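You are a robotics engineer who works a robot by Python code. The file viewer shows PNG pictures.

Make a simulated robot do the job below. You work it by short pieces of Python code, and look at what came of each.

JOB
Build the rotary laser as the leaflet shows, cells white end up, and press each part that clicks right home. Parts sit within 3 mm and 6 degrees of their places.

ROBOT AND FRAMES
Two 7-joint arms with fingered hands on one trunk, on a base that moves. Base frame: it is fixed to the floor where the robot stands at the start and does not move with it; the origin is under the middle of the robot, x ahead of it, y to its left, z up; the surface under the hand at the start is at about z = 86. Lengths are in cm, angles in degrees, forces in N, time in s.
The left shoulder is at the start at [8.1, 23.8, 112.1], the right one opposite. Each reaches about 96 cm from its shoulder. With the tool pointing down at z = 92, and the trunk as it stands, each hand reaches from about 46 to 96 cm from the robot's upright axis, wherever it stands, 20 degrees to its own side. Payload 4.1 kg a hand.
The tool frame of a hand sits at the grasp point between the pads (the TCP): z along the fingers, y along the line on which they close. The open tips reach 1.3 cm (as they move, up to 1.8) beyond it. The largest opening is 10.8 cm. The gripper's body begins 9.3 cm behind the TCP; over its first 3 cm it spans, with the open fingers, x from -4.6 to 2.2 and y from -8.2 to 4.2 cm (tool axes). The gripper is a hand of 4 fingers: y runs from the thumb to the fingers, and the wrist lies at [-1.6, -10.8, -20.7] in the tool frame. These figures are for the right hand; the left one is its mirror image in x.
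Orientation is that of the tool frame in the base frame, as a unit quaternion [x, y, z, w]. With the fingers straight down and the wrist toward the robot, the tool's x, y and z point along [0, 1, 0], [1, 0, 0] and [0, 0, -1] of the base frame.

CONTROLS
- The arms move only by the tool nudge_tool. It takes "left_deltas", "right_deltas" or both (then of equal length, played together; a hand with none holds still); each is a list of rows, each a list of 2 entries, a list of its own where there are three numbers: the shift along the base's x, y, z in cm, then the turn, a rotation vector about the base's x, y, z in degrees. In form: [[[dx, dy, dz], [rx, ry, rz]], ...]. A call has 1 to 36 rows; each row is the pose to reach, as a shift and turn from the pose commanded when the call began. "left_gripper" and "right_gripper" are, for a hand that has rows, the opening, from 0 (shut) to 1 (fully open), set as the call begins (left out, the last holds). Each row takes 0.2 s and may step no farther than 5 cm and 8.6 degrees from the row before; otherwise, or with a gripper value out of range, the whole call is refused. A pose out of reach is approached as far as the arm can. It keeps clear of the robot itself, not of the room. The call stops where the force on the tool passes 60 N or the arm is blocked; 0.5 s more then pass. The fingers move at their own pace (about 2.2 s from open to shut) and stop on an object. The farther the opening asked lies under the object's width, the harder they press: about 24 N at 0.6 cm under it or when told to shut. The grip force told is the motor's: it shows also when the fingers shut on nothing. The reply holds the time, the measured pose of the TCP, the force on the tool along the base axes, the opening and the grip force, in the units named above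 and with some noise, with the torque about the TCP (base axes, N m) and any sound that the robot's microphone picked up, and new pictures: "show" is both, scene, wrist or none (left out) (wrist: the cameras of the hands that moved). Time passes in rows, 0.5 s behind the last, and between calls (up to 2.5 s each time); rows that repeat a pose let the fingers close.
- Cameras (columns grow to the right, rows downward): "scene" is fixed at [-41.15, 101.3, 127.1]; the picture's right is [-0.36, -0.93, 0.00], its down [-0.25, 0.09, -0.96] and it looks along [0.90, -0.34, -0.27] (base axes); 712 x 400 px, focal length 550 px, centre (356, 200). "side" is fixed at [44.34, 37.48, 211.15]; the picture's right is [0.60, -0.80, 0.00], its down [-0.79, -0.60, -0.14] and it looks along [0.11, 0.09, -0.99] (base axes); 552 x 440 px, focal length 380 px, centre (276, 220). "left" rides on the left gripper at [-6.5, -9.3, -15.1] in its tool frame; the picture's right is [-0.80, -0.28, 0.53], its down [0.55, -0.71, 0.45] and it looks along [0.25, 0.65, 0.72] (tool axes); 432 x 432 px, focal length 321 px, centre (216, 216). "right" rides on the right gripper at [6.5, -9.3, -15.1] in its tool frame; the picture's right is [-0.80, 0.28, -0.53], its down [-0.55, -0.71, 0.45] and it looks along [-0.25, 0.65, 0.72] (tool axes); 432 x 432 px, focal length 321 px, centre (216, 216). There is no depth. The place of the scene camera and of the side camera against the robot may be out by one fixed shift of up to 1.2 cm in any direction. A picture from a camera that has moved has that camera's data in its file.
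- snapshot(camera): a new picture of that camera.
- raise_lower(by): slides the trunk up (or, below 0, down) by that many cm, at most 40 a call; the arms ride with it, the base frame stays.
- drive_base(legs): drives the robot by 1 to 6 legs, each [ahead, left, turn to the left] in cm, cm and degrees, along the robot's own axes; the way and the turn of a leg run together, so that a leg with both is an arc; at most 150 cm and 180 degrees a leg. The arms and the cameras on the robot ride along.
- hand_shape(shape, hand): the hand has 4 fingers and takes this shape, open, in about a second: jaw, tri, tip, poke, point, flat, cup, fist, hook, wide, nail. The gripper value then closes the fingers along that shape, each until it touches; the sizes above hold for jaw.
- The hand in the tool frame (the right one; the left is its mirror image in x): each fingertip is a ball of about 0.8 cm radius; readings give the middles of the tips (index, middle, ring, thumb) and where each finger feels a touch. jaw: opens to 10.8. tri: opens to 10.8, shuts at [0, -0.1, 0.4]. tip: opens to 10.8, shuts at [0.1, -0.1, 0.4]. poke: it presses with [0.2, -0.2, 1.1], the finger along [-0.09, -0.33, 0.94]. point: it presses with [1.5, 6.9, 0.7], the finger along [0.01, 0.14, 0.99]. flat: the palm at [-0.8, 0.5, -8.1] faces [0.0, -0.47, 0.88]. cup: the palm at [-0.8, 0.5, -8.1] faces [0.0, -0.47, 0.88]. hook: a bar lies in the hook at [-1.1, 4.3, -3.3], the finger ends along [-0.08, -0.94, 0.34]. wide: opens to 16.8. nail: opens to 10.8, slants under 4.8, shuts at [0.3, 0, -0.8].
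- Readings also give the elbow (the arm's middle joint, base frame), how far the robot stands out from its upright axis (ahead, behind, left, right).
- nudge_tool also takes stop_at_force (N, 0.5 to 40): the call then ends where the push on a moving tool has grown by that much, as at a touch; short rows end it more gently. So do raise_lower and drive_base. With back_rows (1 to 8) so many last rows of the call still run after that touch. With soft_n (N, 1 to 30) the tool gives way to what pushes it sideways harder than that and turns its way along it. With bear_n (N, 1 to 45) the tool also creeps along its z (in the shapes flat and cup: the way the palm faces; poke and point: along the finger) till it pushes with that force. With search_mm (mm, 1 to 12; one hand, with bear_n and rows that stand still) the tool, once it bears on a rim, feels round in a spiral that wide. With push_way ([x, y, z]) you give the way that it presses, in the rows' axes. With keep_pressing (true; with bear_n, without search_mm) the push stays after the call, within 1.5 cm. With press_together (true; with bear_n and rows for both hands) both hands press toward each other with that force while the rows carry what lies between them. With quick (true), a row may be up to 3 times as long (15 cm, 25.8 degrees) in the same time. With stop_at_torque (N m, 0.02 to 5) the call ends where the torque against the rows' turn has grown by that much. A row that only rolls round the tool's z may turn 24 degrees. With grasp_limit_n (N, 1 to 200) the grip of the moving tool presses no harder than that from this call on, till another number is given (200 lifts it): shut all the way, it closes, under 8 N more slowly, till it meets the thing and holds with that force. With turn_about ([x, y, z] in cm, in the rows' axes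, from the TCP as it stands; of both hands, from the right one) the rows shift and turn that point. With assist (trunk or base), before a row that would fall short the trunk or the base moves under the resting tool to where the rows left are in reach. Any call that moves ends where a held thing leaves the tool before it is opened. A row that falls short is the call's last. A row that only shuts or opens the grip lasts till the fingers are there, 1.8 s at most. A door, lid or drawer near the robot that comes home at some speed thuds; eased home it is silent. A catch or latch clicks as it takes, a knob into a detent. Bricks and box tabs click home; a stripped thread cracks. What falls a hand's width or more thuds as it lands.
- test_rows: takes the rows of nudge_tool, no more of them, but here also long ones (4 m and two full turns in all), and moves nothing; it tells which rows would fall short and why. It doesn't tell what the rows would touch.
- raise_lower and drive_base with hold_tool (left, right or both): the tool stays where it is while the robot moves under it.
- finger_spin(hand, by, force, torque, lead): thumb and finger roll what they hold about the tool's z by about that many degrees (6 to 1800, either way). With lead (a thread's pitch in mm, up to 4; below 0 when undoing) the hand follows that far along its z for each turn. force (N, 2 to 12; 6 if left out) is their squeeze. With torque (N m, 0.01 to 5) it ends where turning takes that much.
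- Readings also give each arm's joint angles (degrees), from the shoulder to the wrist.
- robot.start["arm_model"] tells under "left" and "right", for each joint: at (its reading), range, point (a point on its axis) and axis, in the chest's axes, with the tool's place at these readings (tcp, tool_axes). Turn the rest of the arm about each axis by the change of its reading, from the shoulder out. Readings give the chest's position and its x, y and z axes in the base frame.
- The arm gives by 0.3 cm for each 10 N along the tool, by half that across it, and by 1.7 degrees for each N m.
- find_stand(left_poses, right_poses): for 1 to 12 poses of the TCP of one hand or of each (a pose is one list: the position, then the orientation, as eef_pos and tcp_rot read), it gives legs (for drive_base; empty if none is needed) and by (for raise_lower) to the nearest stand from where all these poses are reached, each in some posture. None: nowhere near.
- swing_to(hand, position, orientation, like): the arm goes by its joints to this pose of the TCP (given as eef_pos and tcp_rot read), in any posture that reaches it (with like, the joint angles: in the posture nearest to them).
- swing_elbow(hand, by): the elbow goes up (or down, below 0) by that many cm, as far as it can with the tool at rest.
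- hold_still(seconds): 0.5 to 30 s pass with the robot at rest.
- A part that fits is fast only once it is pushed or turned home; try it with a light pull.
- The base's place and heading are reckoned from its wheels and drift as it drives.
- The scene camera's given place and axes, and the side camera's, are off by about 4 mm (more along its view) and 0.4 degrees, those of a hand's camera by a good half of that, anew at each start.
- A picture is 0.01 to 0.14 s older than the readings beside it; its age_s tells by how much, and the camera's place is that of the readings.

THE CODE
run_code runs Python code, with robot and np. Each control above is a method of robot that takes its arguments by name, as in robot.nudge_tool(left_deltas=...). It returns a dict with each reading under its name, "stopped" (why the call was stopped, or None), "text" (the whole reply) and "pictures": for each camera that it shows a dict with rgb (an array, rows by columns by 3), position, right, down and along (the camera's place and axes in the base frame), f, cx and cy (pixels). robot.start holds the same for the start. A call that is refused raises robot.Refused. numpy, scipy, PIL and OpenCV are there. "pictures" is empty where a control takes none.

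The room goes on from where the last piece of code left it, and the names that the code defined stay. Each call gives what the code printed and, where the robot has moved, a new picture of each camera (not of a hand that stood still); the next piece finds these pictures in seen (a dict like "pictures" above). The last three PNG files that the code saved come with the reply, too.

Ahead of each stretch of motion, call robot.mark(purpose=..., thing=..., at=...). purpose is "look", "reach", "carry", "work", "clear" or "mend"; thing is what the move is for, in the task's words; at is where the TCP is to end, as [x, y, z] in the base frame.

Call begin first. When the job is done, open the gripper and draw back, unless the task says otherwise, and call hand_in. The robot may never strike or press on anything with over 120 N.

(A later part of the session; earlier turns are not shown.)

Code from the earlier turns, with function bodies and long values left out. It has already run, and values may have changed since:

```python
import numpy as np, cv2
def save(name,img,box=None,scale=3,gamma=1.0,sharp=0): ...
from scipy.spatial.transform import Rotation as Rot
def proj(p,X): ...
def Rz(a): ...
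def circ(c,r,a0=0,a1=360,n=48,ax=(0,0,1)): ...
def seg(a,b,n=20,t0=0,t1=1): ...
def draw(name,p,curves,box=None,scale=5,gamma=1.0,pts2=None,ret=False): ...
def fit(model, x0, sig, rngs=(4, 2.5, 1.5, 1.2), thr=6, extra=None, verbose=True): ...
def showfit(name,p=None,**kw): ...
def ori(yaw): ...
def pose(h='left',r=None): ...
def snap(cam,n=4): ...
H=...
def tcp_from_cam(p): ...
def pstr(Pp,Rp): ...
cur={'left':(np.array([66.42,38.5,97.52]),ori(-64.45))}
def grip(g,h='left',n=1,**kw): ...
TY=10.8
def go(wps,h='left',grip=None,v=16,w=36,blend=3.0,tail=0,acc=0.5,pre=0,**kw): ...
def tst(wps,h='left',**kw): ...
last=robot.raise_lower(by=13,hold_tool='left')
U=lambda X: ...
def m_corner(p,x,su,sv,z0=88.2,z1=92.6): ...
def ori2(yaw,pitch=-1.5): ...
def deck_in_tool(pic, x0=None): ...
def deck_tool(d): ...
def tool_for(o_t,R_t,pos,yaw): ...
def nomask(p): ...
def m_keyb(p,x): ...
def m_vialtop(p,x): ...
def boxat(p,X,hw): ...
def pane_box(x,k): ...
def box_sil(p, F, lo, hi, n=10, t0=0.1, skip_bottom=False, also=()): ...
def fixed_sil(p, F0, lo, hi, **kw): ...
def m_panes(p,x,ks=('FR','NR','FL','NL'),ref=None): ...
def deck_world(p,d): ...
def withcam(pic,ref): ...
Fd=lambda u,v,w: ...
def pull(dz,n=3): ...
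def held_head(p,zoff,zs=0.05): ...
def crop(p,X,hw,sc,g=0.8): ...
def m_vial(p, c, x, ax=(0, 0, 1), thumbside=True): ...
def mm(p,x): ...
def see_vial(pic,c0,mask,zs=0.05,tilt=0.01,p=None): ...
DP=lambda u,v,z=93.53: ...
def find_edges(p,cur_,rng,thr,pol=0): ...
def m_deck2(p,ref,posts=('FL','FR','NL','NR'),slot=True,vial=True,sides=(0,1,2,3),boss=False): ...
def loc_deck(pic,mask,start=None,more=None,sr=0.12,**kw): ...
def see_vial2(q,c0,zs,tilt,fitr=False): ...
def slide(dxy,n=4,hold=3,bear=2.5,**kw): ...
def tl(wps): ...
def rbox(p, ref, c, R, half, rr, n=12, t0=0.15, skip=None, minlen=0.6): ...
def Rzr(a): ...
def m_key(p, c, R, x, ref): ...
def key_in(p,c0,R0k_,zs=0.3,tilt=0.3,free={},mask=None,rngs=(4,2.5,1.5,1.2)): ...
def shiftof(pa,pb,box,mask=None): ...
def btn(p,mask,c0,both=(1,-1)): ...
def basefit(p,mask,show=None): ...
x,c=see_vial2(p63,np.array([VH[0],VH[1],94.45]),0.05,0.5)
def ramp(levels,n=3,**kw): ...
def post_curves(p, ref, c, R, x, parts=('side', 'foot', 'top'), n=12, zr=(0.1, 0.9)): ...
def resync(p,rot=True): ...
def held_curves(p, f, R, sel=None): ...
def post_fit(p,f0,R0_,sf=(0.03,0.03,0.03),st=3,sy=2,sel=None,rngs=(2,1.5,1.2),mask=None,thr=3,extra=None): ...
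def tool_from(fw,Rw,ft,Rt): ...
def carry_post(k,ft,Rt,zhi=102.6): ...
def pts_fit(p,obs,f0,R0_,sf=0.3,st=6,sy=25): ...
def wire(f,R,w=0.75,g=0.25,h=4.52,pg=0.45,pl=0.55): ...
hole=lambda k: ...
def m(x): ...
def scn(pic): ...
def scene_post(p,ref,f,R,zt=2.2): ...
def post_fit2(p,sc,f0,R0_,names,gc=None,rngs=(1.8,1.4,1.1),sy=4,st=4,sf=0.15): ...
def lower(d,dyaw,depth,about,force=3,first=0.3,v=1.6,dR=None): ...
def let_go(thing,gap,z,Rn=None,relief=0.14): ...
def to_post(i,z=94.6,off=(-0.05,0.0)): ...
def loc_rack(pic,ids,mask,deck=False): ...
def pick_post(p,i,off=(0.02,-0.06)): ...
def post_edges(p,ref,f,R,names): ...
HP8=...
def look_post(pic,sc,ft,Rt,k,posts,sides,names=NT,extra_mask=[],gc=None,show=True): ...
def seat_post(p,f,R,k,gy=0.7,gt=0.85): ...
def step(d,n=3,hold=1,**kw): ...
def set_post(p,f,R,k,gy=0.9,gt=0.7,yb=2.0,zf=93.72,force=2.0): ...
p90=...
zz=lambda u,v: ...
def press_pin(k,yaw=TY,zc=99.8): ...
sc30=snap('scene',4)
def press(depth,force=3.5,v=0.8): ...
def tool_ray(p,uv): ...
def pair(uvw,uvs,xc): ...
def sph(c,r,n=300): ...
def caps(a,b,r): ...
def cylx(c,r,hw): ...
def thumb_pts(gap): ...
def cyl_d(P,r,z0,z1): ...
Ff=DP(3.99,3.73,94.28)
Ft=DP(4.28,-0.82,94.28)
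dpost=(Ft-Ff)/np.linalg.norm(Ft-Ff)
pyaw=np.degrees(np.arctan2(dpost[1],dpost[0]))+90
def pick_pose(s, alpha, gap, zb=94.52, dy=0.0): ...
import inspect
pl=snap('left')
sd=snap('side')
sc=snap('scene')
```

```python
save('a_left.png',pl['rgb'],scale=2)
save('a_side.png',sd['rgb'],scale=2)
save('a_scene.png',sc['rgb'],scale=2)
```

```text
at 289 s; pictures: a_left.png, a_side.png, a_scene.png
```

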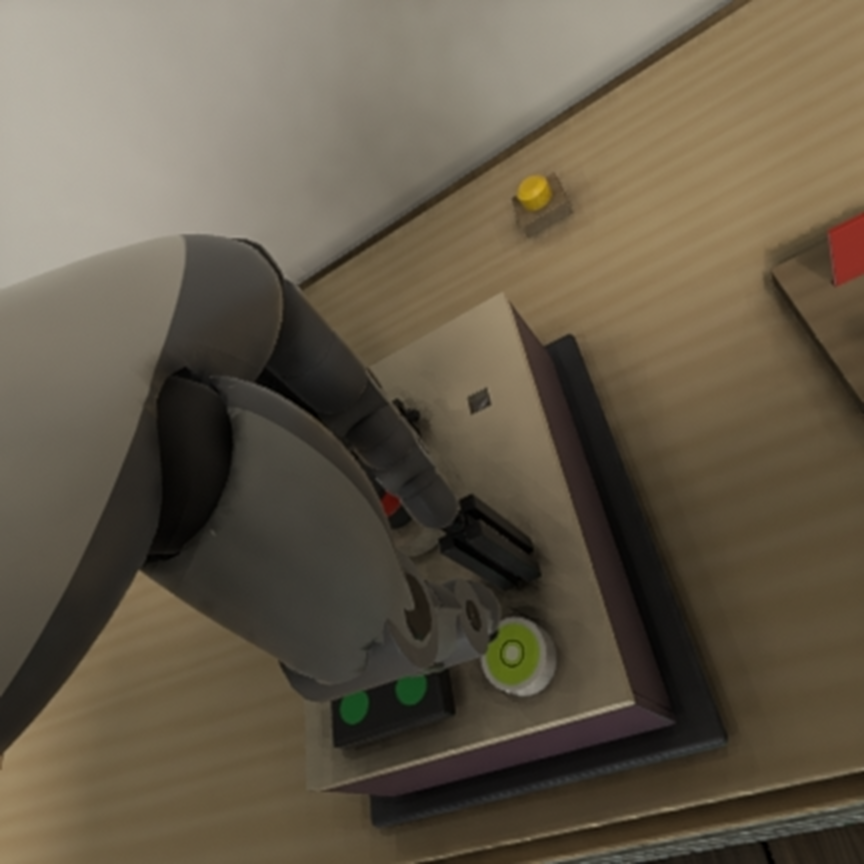

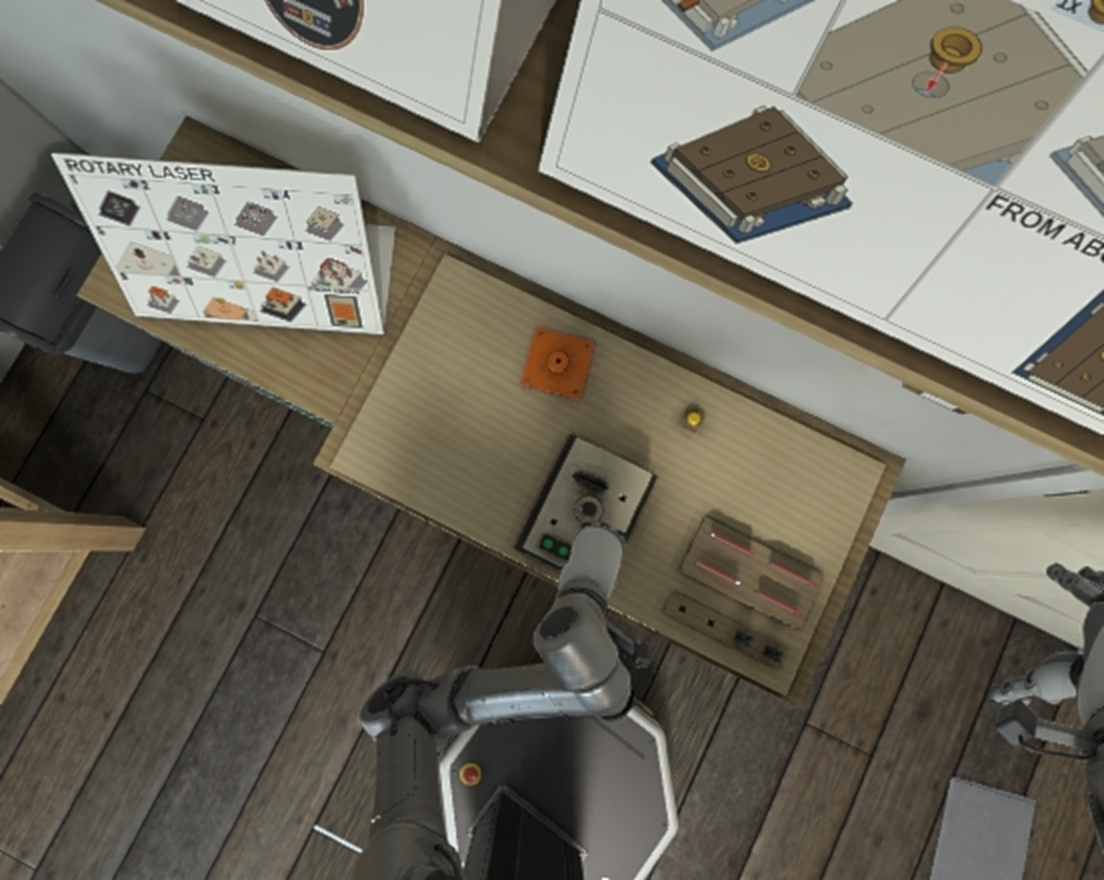

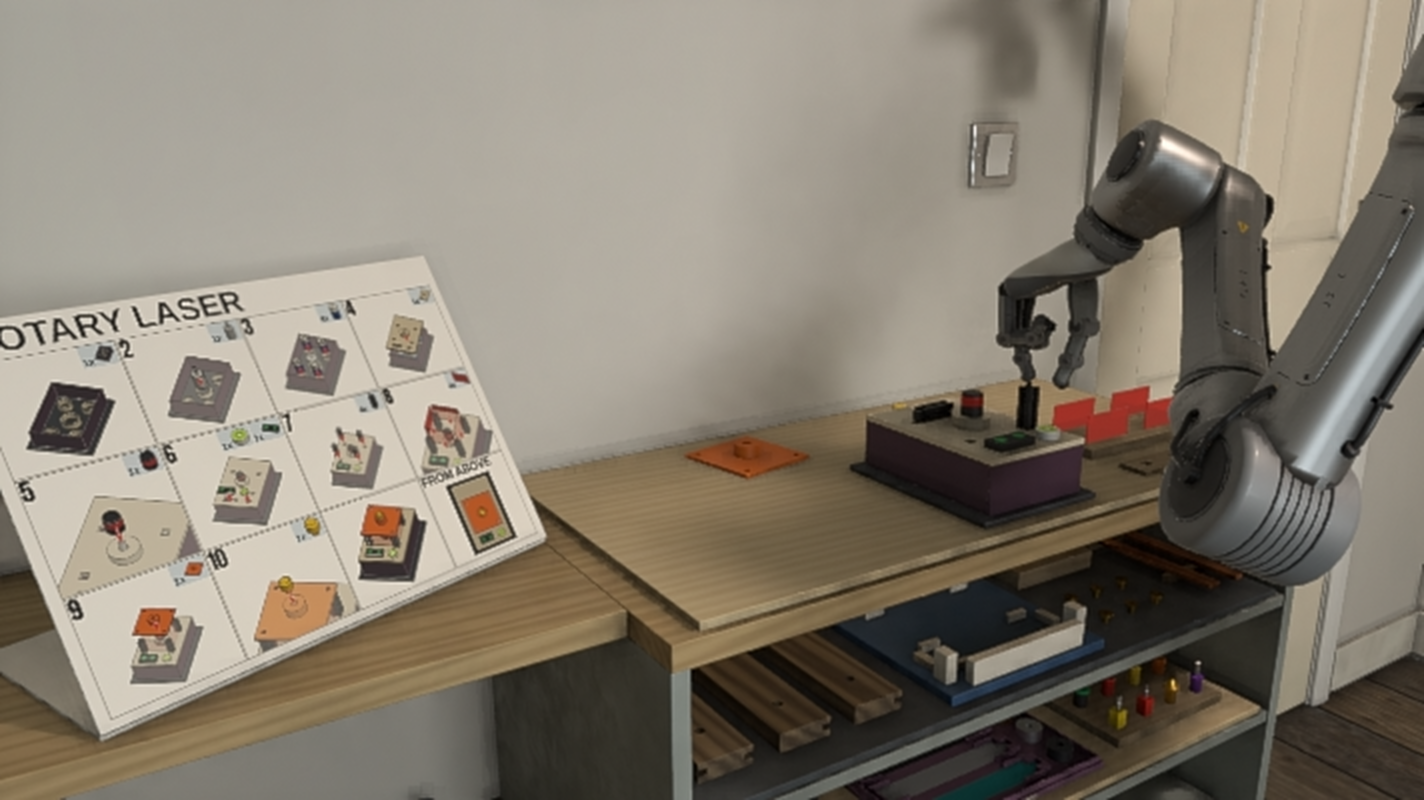

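```python
print(last['left_fingertips'], last['left_force'], last.get('left_joints'))
print([k for k in last if k not in('pictures','text')])
print(Ff,Ft,dpost,pyaw)
for s in (1.5,1.7):
    for al in (5,10,15,20):
        P,R=pick_pose(s,al,2.2,zb=94.58,dy=-0.15)
        tp=thumb_pts(2.2)
        o=[]
        for k,v in tp.items():
            W=P+R.apply(v); o.append((k,round(cyl_d(W,1.14,94.75,97.15),2),round(cyl_d(W,2.0,93.5,94.75),2)))
        print(s,al,o,'nail z',round((P+R.apply(tp['nail']))[:,2].min(),2))
```

```text
[[0.03, 1.87, 0.38], [0.89, -0.4, -5.2], [2.73, -0.74, -5.94], [0.07, -1.93, 0.36]] [0.9, -0.2, 1.4] None
['stopped', 't', 'left_eef_pos', 'left_tcp_rot', 'left_force', 'left_torque', 'left_finger_gap', 'left_grip_force', 'left_shape', 'left_fingertips', 'left_touch', 'left_joint angles', 'left_elbow', 'right_eef_pos', 'right_tcp_rot', 'right_force', 'right_torque', 'right_finger_gap', 'right_grip_force', 'right_shape', 'right_fingertips', 'right_joint angles', 'right_elbow', "left joints allow a turn about the tool's z of", 'trunk travel left (down, up)', 'robot x, y, heading', 'stands out', 'chest position', 'chest axes', 'heard', 'stopped in row 5 (left hand)']
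[55.65 39.45 94.28] [56.79 35.04 94.28] [ 0.25 -0.97  0.  ] 14.443277137655969
1.5 5 [('ball', np.float64(1.24), np.float64(0.38)), ('dist', np.float64(0.69), np.float64(0.27)), ('ip', np.float64(0.19), np.float64(1.27)), ('prox', np.float64(0.63), np.float64(1.43)), ('nail', np.float64(1.57), np.float64(0.35))] nail z 93.59
1.5 10 [('ball', np.float64(1.24), np.float64(0.38)), ('dist', np.float64(0.88), np.float64(0.3)), ('ip', np.float64(0.37), np.float64(1.3)), ('prox', np.float64(0.82), np.float64(1.45)), ('nail', np.float64(1.51), np.float64(0.3))] nail z 93.56
1.5 15 [('ball', np.float64(1.25), np.float64(0.38)), ('dist', np.float64(1.05), np.float64(0.33)), ('ip', np.float64(0.54), np.float64(1.33)), ('prox', np.float64(1.01), np.float64(1.47)), ('nail', np.float64(1.44), np.float64(0.26))] nail z 93.54
1.5 20 [('ball', np.float64(1.25), np.float64(0.37)), ('dist', np.float64(1.15), np.float64(0.34)), ('ip', np.float64(0.7), np.float64(1.36)), ('prox', np.float64(1.21), np.float64(1.5)), ('nail', np.float64(1.38), np.float64(0.23))] nail z 93.52
1.7 5 [('ball', np.float64(1.12), np.float64(0.25)), ('dist', np.float64(0.52), np.float64(0.16)), ('ip', np.float64(0.0), np.float64(1.26)), ('prox', np.float64(0.46), np.float64(1.39)), ('nail', np.float64(1.48), np.float64(0.23))] nail z 93.59
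1.7 10 [('ball', np.float64(1.12), np.float64(0.26)), ('dist', np.float64(0.7), np.float64(0.18)), ('ip', np.float64(0.18), np.float64(1.28)), ('prox', np.float64(0.64), np.float64(1.4)), ('nail', np.float64(1.42), np.float64(0.19))] nail z 93.56
1.7 15 [('ball', np.float64(1.13), np.float64(0.26)), ('dist', np.float64(0.89), np.float64(0.2)), ('ip', np.float64(0.35), np.float64(1.29)), ('prox', np.float64(0.83), np.float64(1.41)), ('nail', np.float64(1.36), np.float64(0.15))] nail z 93.54
1.7 20 [('ball', np.float64(1.13), np.float64(0.25)), ('dist', np.float64(0.99), np.float64(0.22)), ('ip', np.float64(0.51), np.float64(1.3)), ('prox', np.float64(1.03), np.float64(1.41)), ('nail', np.float64(1.3), np.float64(0.12))] nail z 93.52
at 289 s; pictures: none, as the robot has not moved
```

```python
S_P,AL_P=1.55,12
Pp_,Rp_=pick_pose(S_P,AL_P,2.2,zb=94.58,dy=-0.15)
print(pstr(Pp_,Rp_))
Pc=cur['left'][0]
wp=[((Pc[0],Pc[1],101.0),None),((Pp_[0],Pp_[1],100.4),Rp_),(Pp_+[0,0,2.2],None)]
tst(wp+[(Pp_,None)])
robot.mark(purpose="mend",thing="fallen post",at=[float(t) for t in Pp_])
r=go(wp,v=12,w=30,blend=1.5,acc=0.4,tail=1)
print(r.get('heard'),r['left_touch'])
p90=snap('left'); sc30=snap('scene'); sd30=snap('side')
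save('a.png',p90['rgb'],scale=2.4,gamma=0.7)
save('b.png',sc30['rgb'],box=(420,150,580,270),scale=6,gamma=0.7)
```

```text
[56.17 38.03 94.93] yaw=14.44 zax=[  2.97 -11.54]
7 every row is in reach
t=291.7 stop=None pos=[56.3  38.05 96.97] yaw=14.59 z_axis=[  2.71 -11.6 ] F=[0.0, 0.5, 0.5] T=[-0.02, 0.0, 0.04] gap=2.15 grip=0.2
   | left joints allow a turn about the tool's z of: [230.0, -210.0]
Traceback (most recent call last):
  File "code187", line 9, in <module>
    print(r.get('heard'),r['left_touch'])
                         ~^^^^^^^^^^^^^^
KeyError: 'left_touch'
at 292 s; pictures: scene, left, side
```

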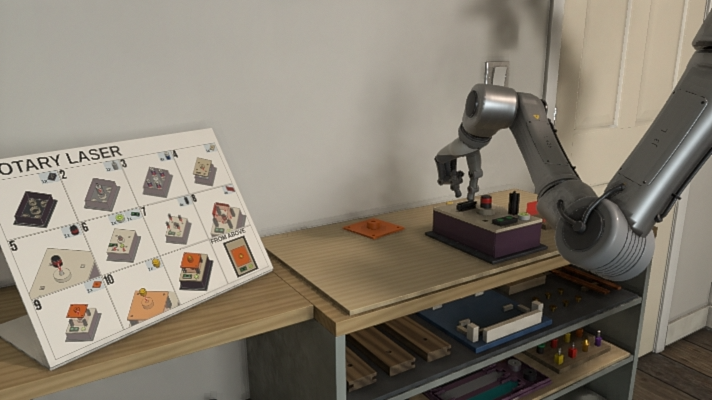

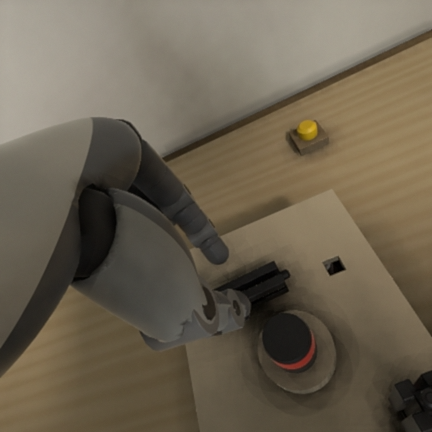

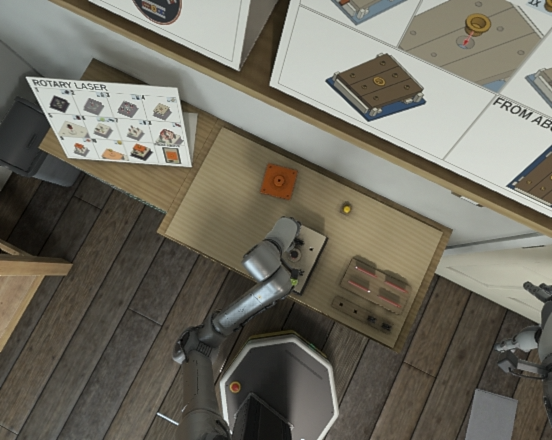

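```python
p90=snap('left'); sc30=snap('scene'); sd30=snap('side')
p=loc_deck(p90,[HP8],start=(cur['left'][0],pose()[1]),posts=('FR',),vial=False,slot=False,sides=(0,1,3),sr=0.25,boss=False)
showfit('b.png',box=(110,110,432,432),scale=3.2,gamma=0.6)
# lying post frame: z along dpost, x along pinch dir, y ...
ex=Rzr(pyaw).apply([1,0,0]);ez=dpost;ey=np.cross(ez,ex)
Rl=Rot.from_matrix(np.c_[ex,ey,ez])
draw('a.png',p,wire(Ff,Rl)+[circ(DP(0,0,94.75),2.0),circ(DP(0,0,97.15),1.14)],box=(190,230,350,400),scale=6.5,gamma=0.5)
```

```text
Kx=-0.084(0.052) Ky=0.016(0.069) Kz=-0.105(0.025) Ka=-0.006(0.176) Kb=-0.201(0.128) Kc=-0.166(0.098)
n 62 med|r| 0.07
vision TCP [56.16 38.02 97.05] yaw=14.43 zax=[  2.87 -11.61]  | cur [56.17 38.03 97.13] yaw=14.59 zax=[  2.71 -11.6 ]
b.png box (110, 110, 432, 432) scale 3.2
a.png box (190, 230, 350, 400) scale 6.5
at 292 s; pictures: b.png, a.png
```

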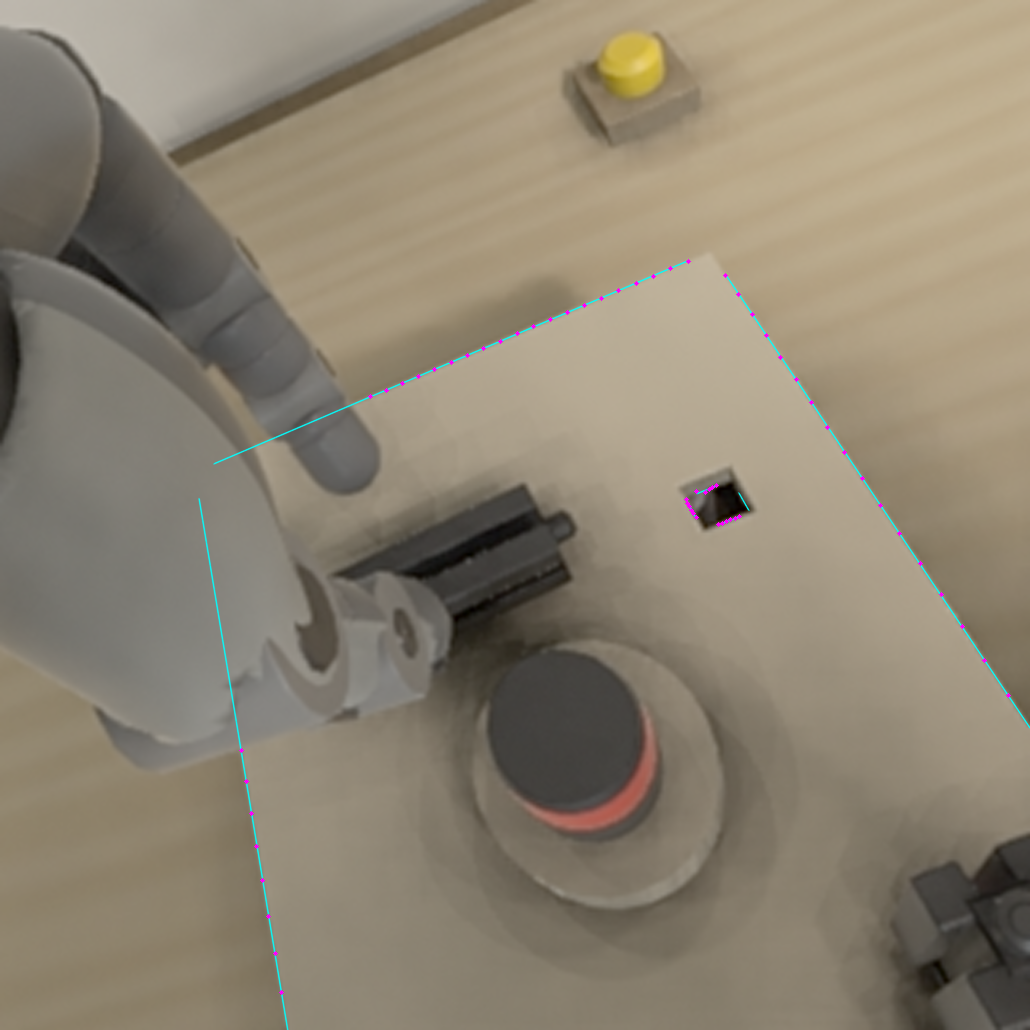

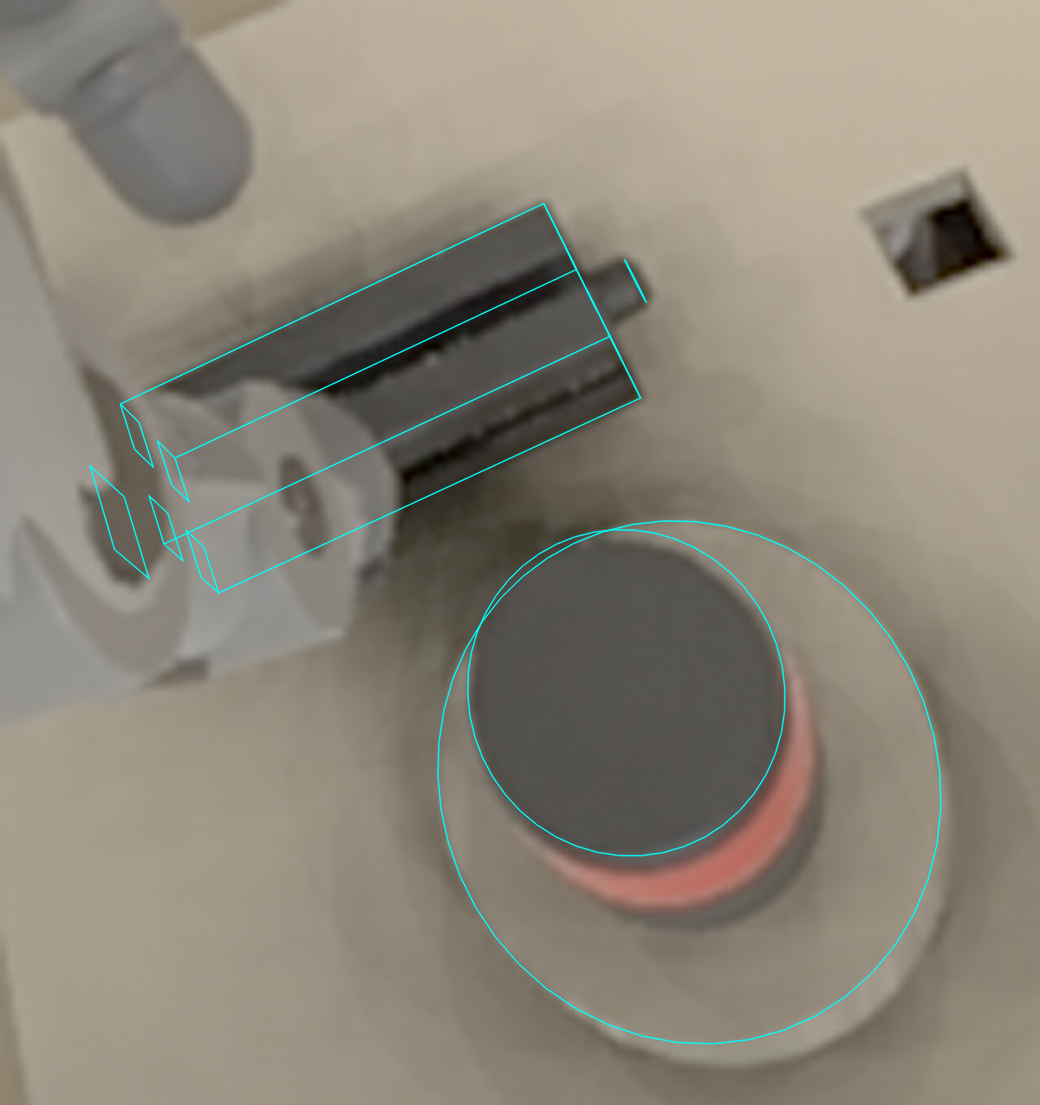

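```python
resync(p,rot=False); cur['left']=(cur['left'][0],Rp_)
r=go([(Pp_+[0,0,0.02],None)],v=2.4,acc=0.3,stop_at_force=2.0)
print(r.get('heard'),r.get('left_touch'))
if not r['stopped']:
    r=grip(0.0,n=1,grasp_limit_n=3.5);print(r.get('heard'))
p91=snap('left'); sc31=snap('scene')
save('a.png',p91['rgb'],box=(170,220,330,380),scale=6,gamma=0.6)
save('b.png',sc31['rgb'],box=(430,160,530,240),scale=10,gamma=0.7)
```

```text
t=293.2 stop=None pos=[56.3  38.07 94.82] yaw=14.59 z_axis=[  2.71 -11.6 ] F=[0.6, 0.4, 0.1] T=[-0.01, 0.03, -0.05] gap=2.15 grip=0.0
   | left joints allow a turn about the tool's z of: [230.0, -210.0]
None None
t=294.3 stop=None pos=[56.3  38.07 94.83] yaw=14.59 z_axis=[  2.71 -11.6 ] F=[-0.5, 0.1, -0.4] T=[0.0, -0.03, -0.01] gap=1.38 grip=3.4
   | left_mean force: [-0.13, 0.2, -0.13]
   | left_touch: [[-0.2, 0.9, 0.44], -, -, [0.01, -0.74, 0.35]]
   | left joints allow a turn about the tool's z of: [230.0, -210.0]
[[-0.07, 1.5, 0.41], [0.96, -0.44, -5.46], [2.74, -0.76, -6.3], [0.02, -1.4, 0.32]] [('left_touch', [[-0.2, 0.9, 0.44], None, None, [0.01, -0.74, 0.35]])]
None
at 294 s; pictures: scene, left, side, a.png, b.png
```

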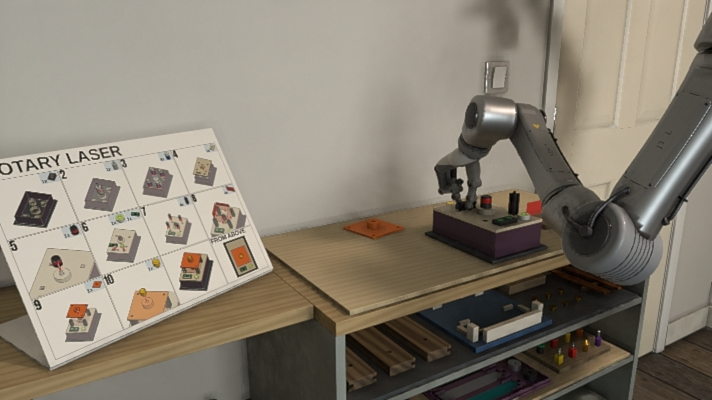

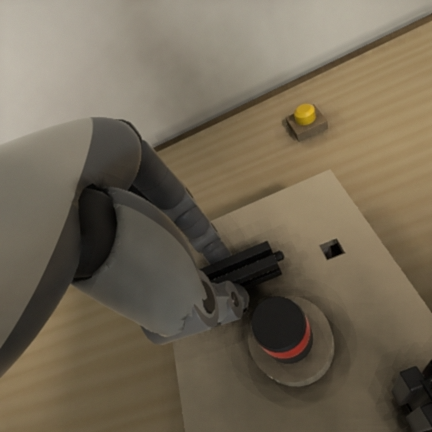

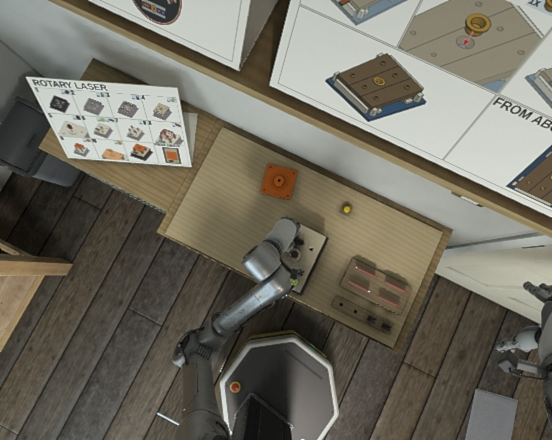

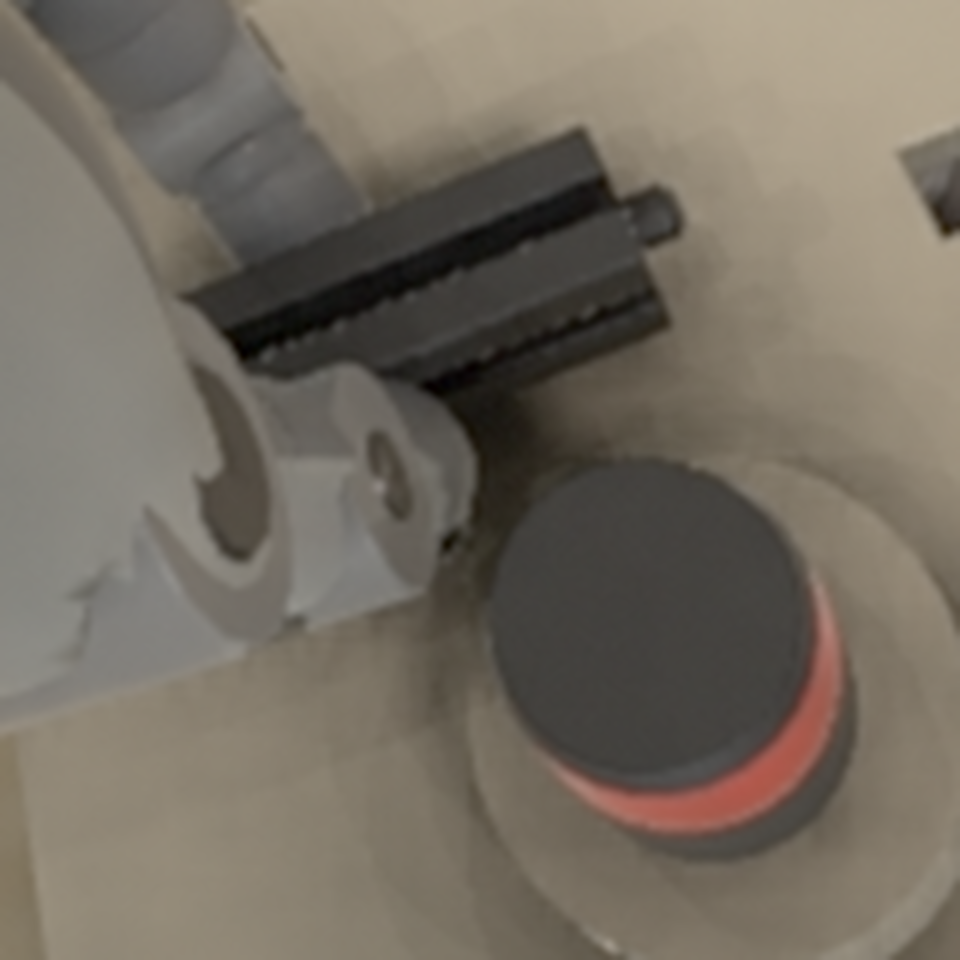

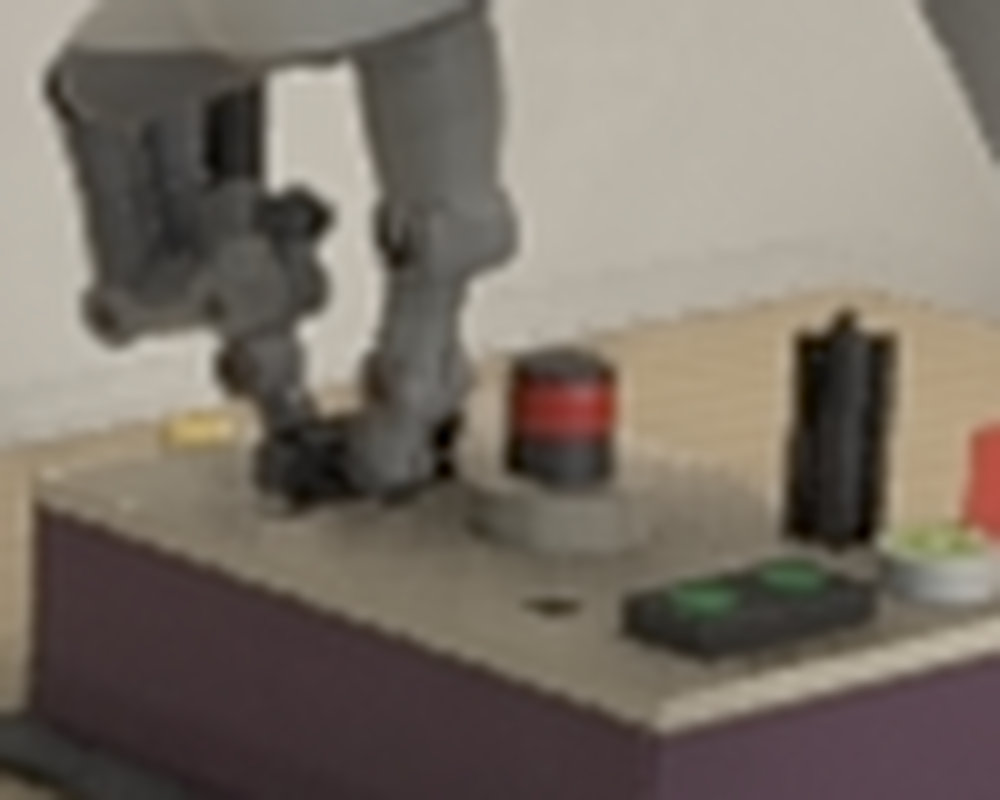

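```python
p=loc_deck(p91,[HP8],start=(cur['left'][0],pose()[1]),posts=('FR',),vial=False,slot=False,sides=(0,1,3),sr=0.25,boss=False)
Pv,Rv=tcp_from_cam(p)
print('ey',ey)  # ey up?
q=dict(p);q.pop('mask',None)
def lie(x):
    R=Rzr(x['yw'])*Rot.from_rotvec(np.radians(x['ro'])*dpost)*Rl; return np.array([x['x'],x['y'],x['z']]),R
sg=np.sign(ey[2])
def m(x):
    f,R=lie(x);F=lambda a,b,z:f+R.apply([a,sg*b,z]);w=0.75
    return [(q,seg(F(w,w,0.9),F(w,w,4.3),16)),(q,seg(F(-w,-w,2.6),F(-w,-w,4.3),8)),(q,seg(F(w,w,4.52),F(0.25,w,4.52),6,0.15,0.8)),(q,seg(F(-w,-0.25,4.52),F(-w,-w,4.52),6,0.15,0.8)),(q,seg(F(0.23,w,1.2),F(0.23,w,4.3),16))]
x=fit(m,dict(x=Ff[0]+0.2,y=Ff[1],z=94.28,yw=4,ro=0),dict(x=0.3,y=0.3,z=0.03,yw=6,ro=4),rngs=(3,2,1.4,1.1),thr=3)
f,R=lie(x)
draw('a.png',q,wire(f,R),box=(190,230,300,330),scale=9,gamma=0.5,pts2=np.vstack([e[0][e[2]] for e in fit.E]))
ftL=Rv.inv().apply(f-Pv);RtL=Rv.inv()*R
print('foot in tool',ftL,'axis in tool',RtL.apply([0,0,1]))
c=Pv+Rv.apply([-0.02,0.05,0.37]);print('pinch in post',R.inv().apply(c-f),'sg',sg)
```

```text
Kx=-0.144(0.043) Ky=0.058(0.061) Kz=0.034(0.024) Ka=0.026(0.165) Kb=-0.185(0.114) Kc=-0.136(0.105)
n 61 med|r| 0.07
vision TCP [56.09 38.08 95.01] yaw=14.46 zax=[  2.86 -11.58]  | cur [56.17 38.03 94.95] yaw=14.59 zax=[  2.71 -11.6 ]
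ey [-0.  0.  1.]
x=56.241(0.023) y=39.491(0.008) z=94.275(0.030) yw=-3.321(0.273) ro=15.416(0.518)
n 52 med|r| 0.07
a.png box (190, 230, 300, 330) scale 9
foot in tool [1.45 0.5  0.44] axis in tool [-0.98 -0.06  0.21]
pinch in post [-0.25  0.46  1.45] sg 1.0
at 294 s; pictures: a.png
```

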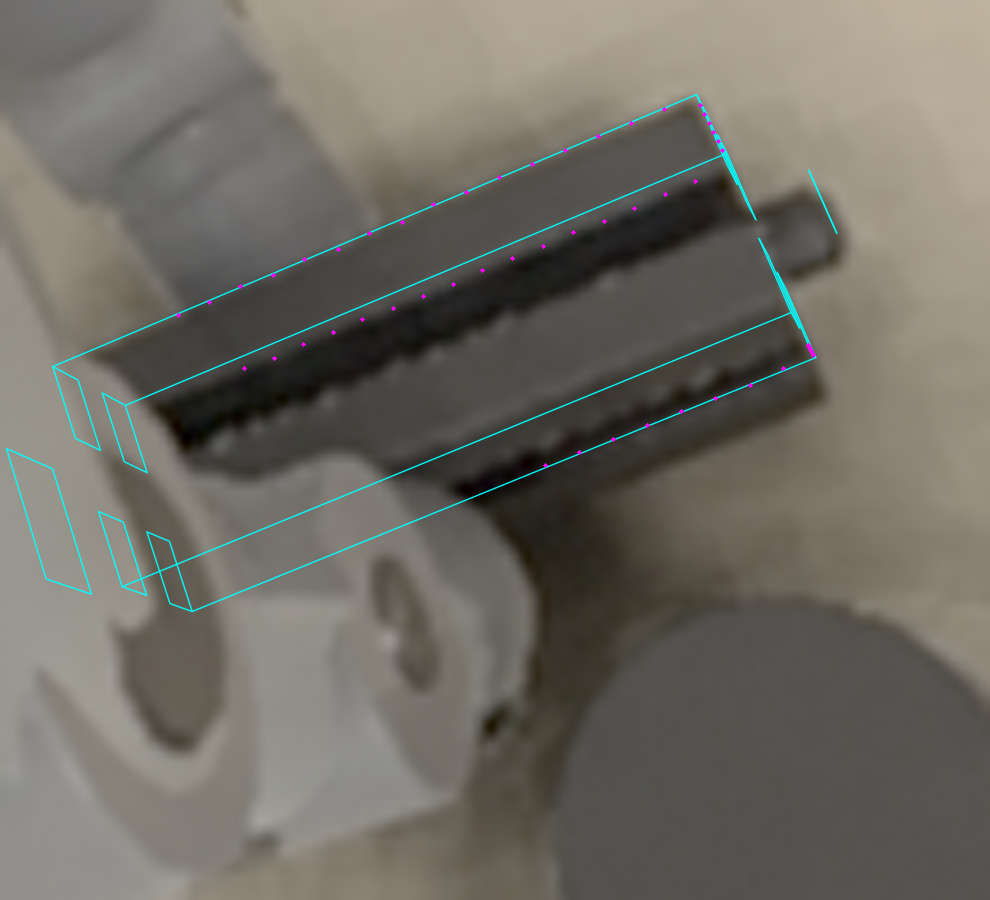

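```python
x=fit(m,dict(x=55.98,y=39.48,z=94.28,yw=-3.2,ro=0),dict(x=0.3,y=0.3,z=0.03,yw=6,ro=1.5),rngs=(1.8,1.4,1.1),thr=3)
f,R=lie(x)
draw('a.png',q,wire(f,R),box=(190,230,300,330),scale=9,gamma=0.5,pts2=np.vstack([e[0][e[2]] for e in fit.E]))
ftL=Rv.inv().apply(f-Pv);RtL=Rv.inv()*R
print('foot in tool',ftL,'axis in tool',RtL.apply([0,0,1]))
c=Pv+Rv.apply([-0.02,0.05,0.37]);print('pinch in post',R.inv().apply(c-f),'pinch z',c[2])
print(UV(c) if 'UV' in globals() else Rz(-TY)@(c-DP(0,0,0)))
```

```text
x=56.078(0.026) y=39.458(0.008) z=94.291(0.030) yw=-3.757(0.321) ro=0.037(0.782)
n 50 med|r| 0.16
a.png box (190, 230, 300, 330) scale 9
foot in tool [1.46 0.34 0.42] axis in tool [-0.98 -0.07  0.21]
pinch in post [-0.19  0.36  1.45] pinch z 94.6529478655096
[ 4.22  2.2  94.65]
at 294 s; pictures: a.png
```

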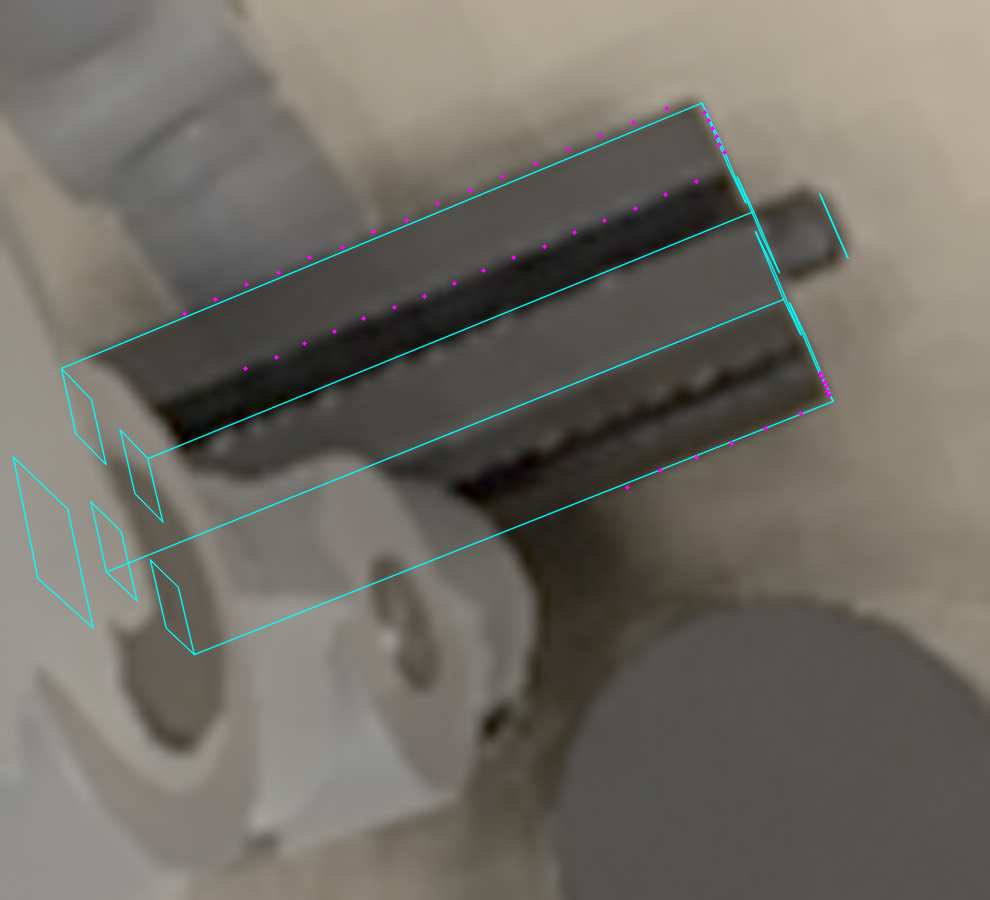

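```python
resync(p,rot=False)
CP=np.array([-0.02,0.05,0.37])
def pin_pose(e,h,alpha,yaw=13.0,u=4.3):
    R=Rot.from_rotvec(-np.radians(alpha)*Rzr(yaw).apply([1,0,0]))*ori(yaw)
    return DP(u,6.5+e,93.53+h)-R.apply(CP),R
def arc(th,L,d): t=np.radians(th);return L*np.cos(t)+d*np.sin(t),-L*np.sin(t)+d*np.cos(t)
Pc,Rc=cur['left']
w1=[(Pc+[0,0,0.6],None),pin_pose(2.15,1.75,11)]
w2=[pin_pose(*arc(th,2.2,d),al) for th,d,al in((0,1.1,9),(15,1.05,7),(30,1.0,5),(42,0.95,3))]
w3=[pin_pose(*arc(th,2.2,d),al) for th,d,al in((55,0.9,1.5),(65,0.85,0),(75,0.85,0))]
tst(w1+w2+w3)
robot.mark(purpose="mend",thing="fallen post",at=[float(t) for t in w3[-1][0]])
r=go(w1,v=6,w=20,blend=0.5,acc=0.4);print(r.get('heard'),r.get('left_touch'))
if r['left_finger_gap']>1.0 and not r['stopped'] and not r.get('heard'):
    r=go(w2,v=2.0,w=20,blend=0.3,acc=0.3,stop_at_force=4);print(r.get('heard'),r.get('left_touch'))
p92=snap('left'); sc32=snap('scene')
save('a.png',p92['rgb'],box=(170,220,330,380),scale=6,gamma=0.6)
save('b.png',sc32['rgb'],box=(410,160,510,240),scale=10,gamma=0.7)
```

```text
6 every row is in reach
t=296.4 stop=None pos=[55.21 44.45 95.54] yaw=13.22 z_axis=[  2.56 -10.91] F=[0.0, 0.3, -0.9] T=[0.02, -0.01, -0.03] gap=1.25 grip=3.7
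   | left_touch: [[0.01, 0.93, 0.38], -, -, [0.0, -0.66, 0.28]]
   | left joints allow a turn about the tool's z of: [210.0, -210.0]
None [[0.01, 0.93, 0.38], None, None, [0.0, -0.66, 0.28]]
t=298.5 stop=None pos=[55.24 44.47 93.04] yaw=13.16 z_axis=[ 0.41 -2.81] F=[-0.7, 0.5, -0.4] T=[0.02, -0.02, 0.01] gap=1.25 grip=3.6
   | left_touch: [[-0.01, 0.75, 0.39], -, -, [-0.04, -0.78, 0.27]]
   | left joints allow a turn about the tool's z of: [220.0, -200.0]
None [[-0.01, 0.75, 0.39], None, None, [-0.04, -0.78, 0.27]]
at 298 s; pictures: scene, left, side, a.png, b.png
```

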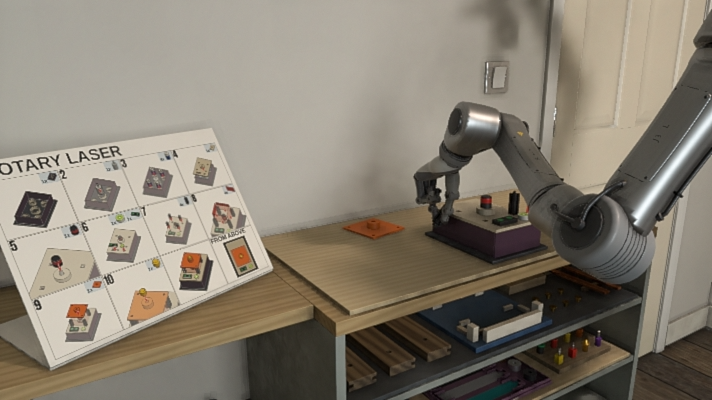

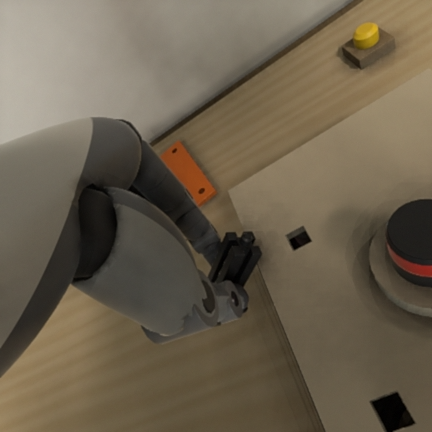

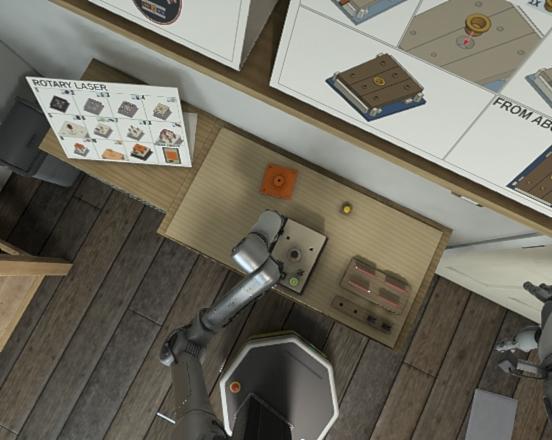

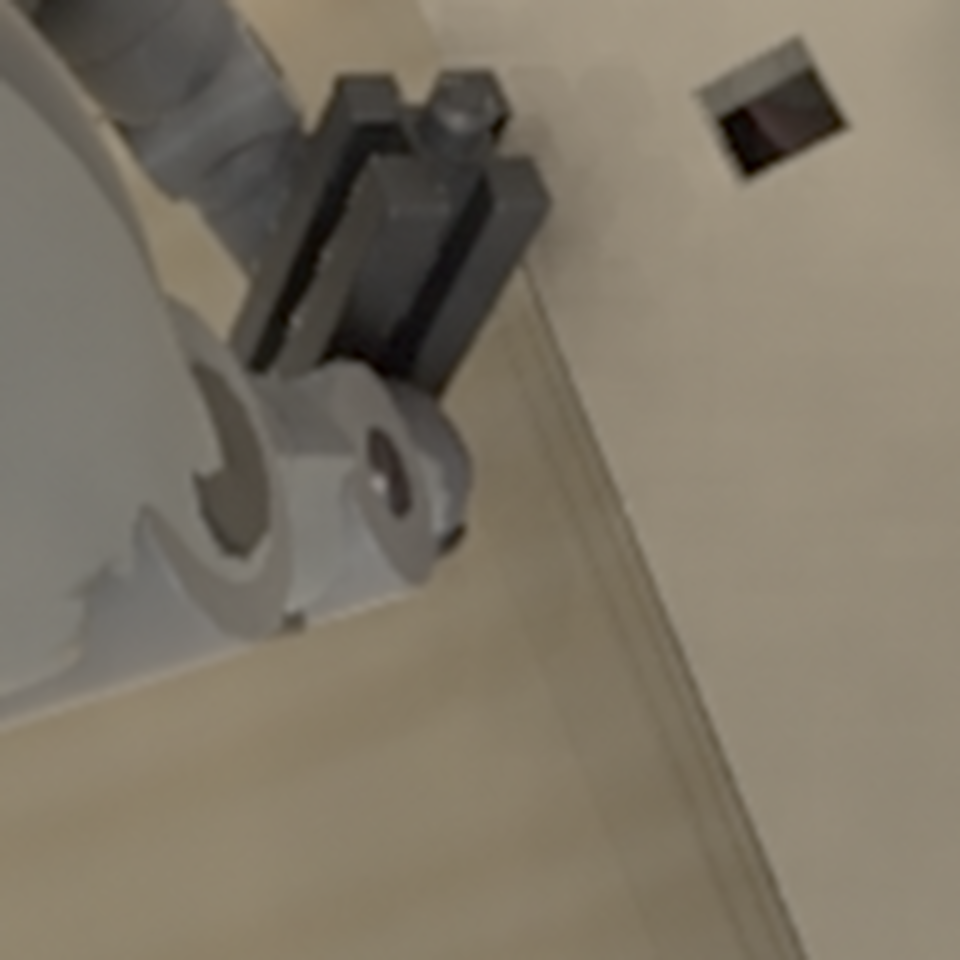

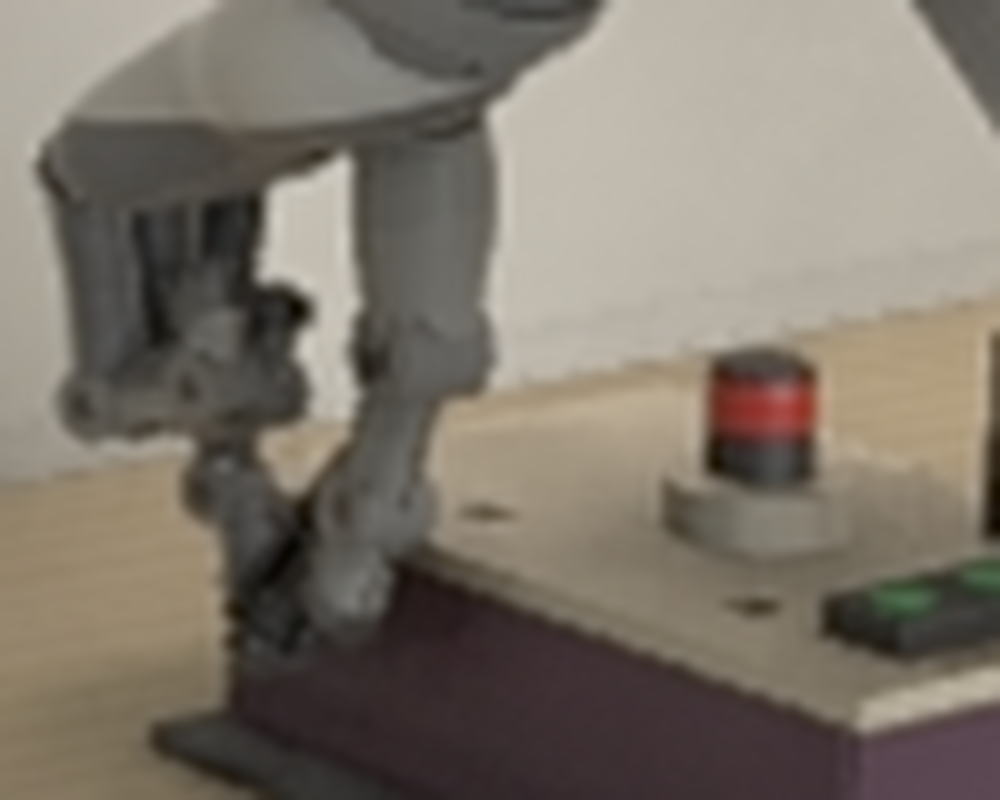

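```python
p=loc_deck(p92,[HP8,[(205,228),(265,228),(265,300),(205,300)]],start=(cur['left'][0],pose()[1]),posts=('FL','NL'),vial=False,slot=False,sides=(0,1),sr=0.25,boss=False)
Pv,Rv=tcp_from_cam(p);q=dict(p);q.pop('mask',None)
U=lambda x,y:np.array([170+x/6,220+y/6])
w=0.75;h=4.52
obs=[((-w,w,h),U(388,208)),((-w,-w,h),U(550,202)),((w,w,h),U(337,77)),((w,-w,h),U(492,70))]
Rg=Rzr(TY)*Rot.from_euler('x',48,degrees=True)
c=Pv+Rv.apply(CP)
f,R=pts_fit(q,obs,c-Rg.apply([0,0.2,1.45]),Rg,sf=0.3,st=10,sy=10)
def m(x):
    R_=Rot.from_rotvec(np.radians([x['ra'],x['rb'],x['rc']]))*R;f_=np.array([x['x'],x['y'],x['z']]);F=lambda a,b,z:f_+R_.apply([a,b,z]);g=0.215
    return [(q,s_) for s_ in [seg(F(w,w,1.2),F(w,w,4.3),14),seg(F(-w,-w,2.0),F(-w,-w,4.3),12),seg(F(-w,-g,2.2),F(-w,-g,4.3),10),seg(F(g,w,1.5),F(g,w,4.3),10),
       seg(F(w,w,h),F(w,g,h),6,0.2,0.8),seg(F(w,-w,h),F(w,-g,h),6,0.2,0.8),seg(F(-w,-w,h),F(-g,-w,h),6,0.2,0.8),seg(F(w,-w,h),F(g,-w,h),6,0.2,0.8)]]
x=fit(m,dict(x=f[0],y=f[1],z=f[2],ra=0,rb=0,rc=0),dict(x=0.2,y=0.2,z=0.2,ra=5,rb=5,rc=5),rngs=(1.8,1.4,1.1),thr=3)
R=Rot.from_rotvec(np.radians([x['ra'],x['rb'],x['rc']]))*R;f=np.array([x['x'],x['y'],x['z']])
draw('a.png',q,wire(f,R),box=(190,220,290,320),scale=10,gamma=0.5,pts2=np.vstack([e[0][e[2]] for e in fit.E]))
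print('axis table',Rz(-TY)@R.apply([0,0,1]),'pinch in post',R.inv().apply(c-f),'edge in post',R.inv().apply(DP(4.3,6.5,93.53)-f),'pinch',Rz(-TY)@(c-DP(0,0,0)))
print('a axis table',Rz(-TY)@R.apply([1,0,0]))
```

```text
Kx=0.043(0.032) Ky=0.093(0.029) Kz=0.035(0.031) Ka=-0.282(0.106) Kb=-0.103(0.124) Kc=-0.141(0.052)
n 89 med|r| 0.1
vision TCP [55.04 44.49 93.14] yaw=13.02 zax=[ 0.5  -3.09]  | cur [54.95 44.49 93.13] yaw=13.16 zax=[ 0.41 -2.81]
[-0.   0.2  0.  -0.2  0.  -0.3 -0.1  0.2]
x=54.851(0.061) y=45.322(0.032) z=91.845(0.054) ra=0.788(0.543) rb=-1.467(0.822) rc=-0.674(0.672)
n 67 med|r| 0.07
a.png box (190, 220, 290, 320) scale 10
axis table [ 0.02 -0.72  0.7 ] pinch in post [0.06 0.05 1.29] edge in post [-0.07 -0.98  3.43] pinch [ 4.39  8.75 92.78]
a axis table [ 1.    0.01 -0.01]
at 298 s; pictures: a.png
```

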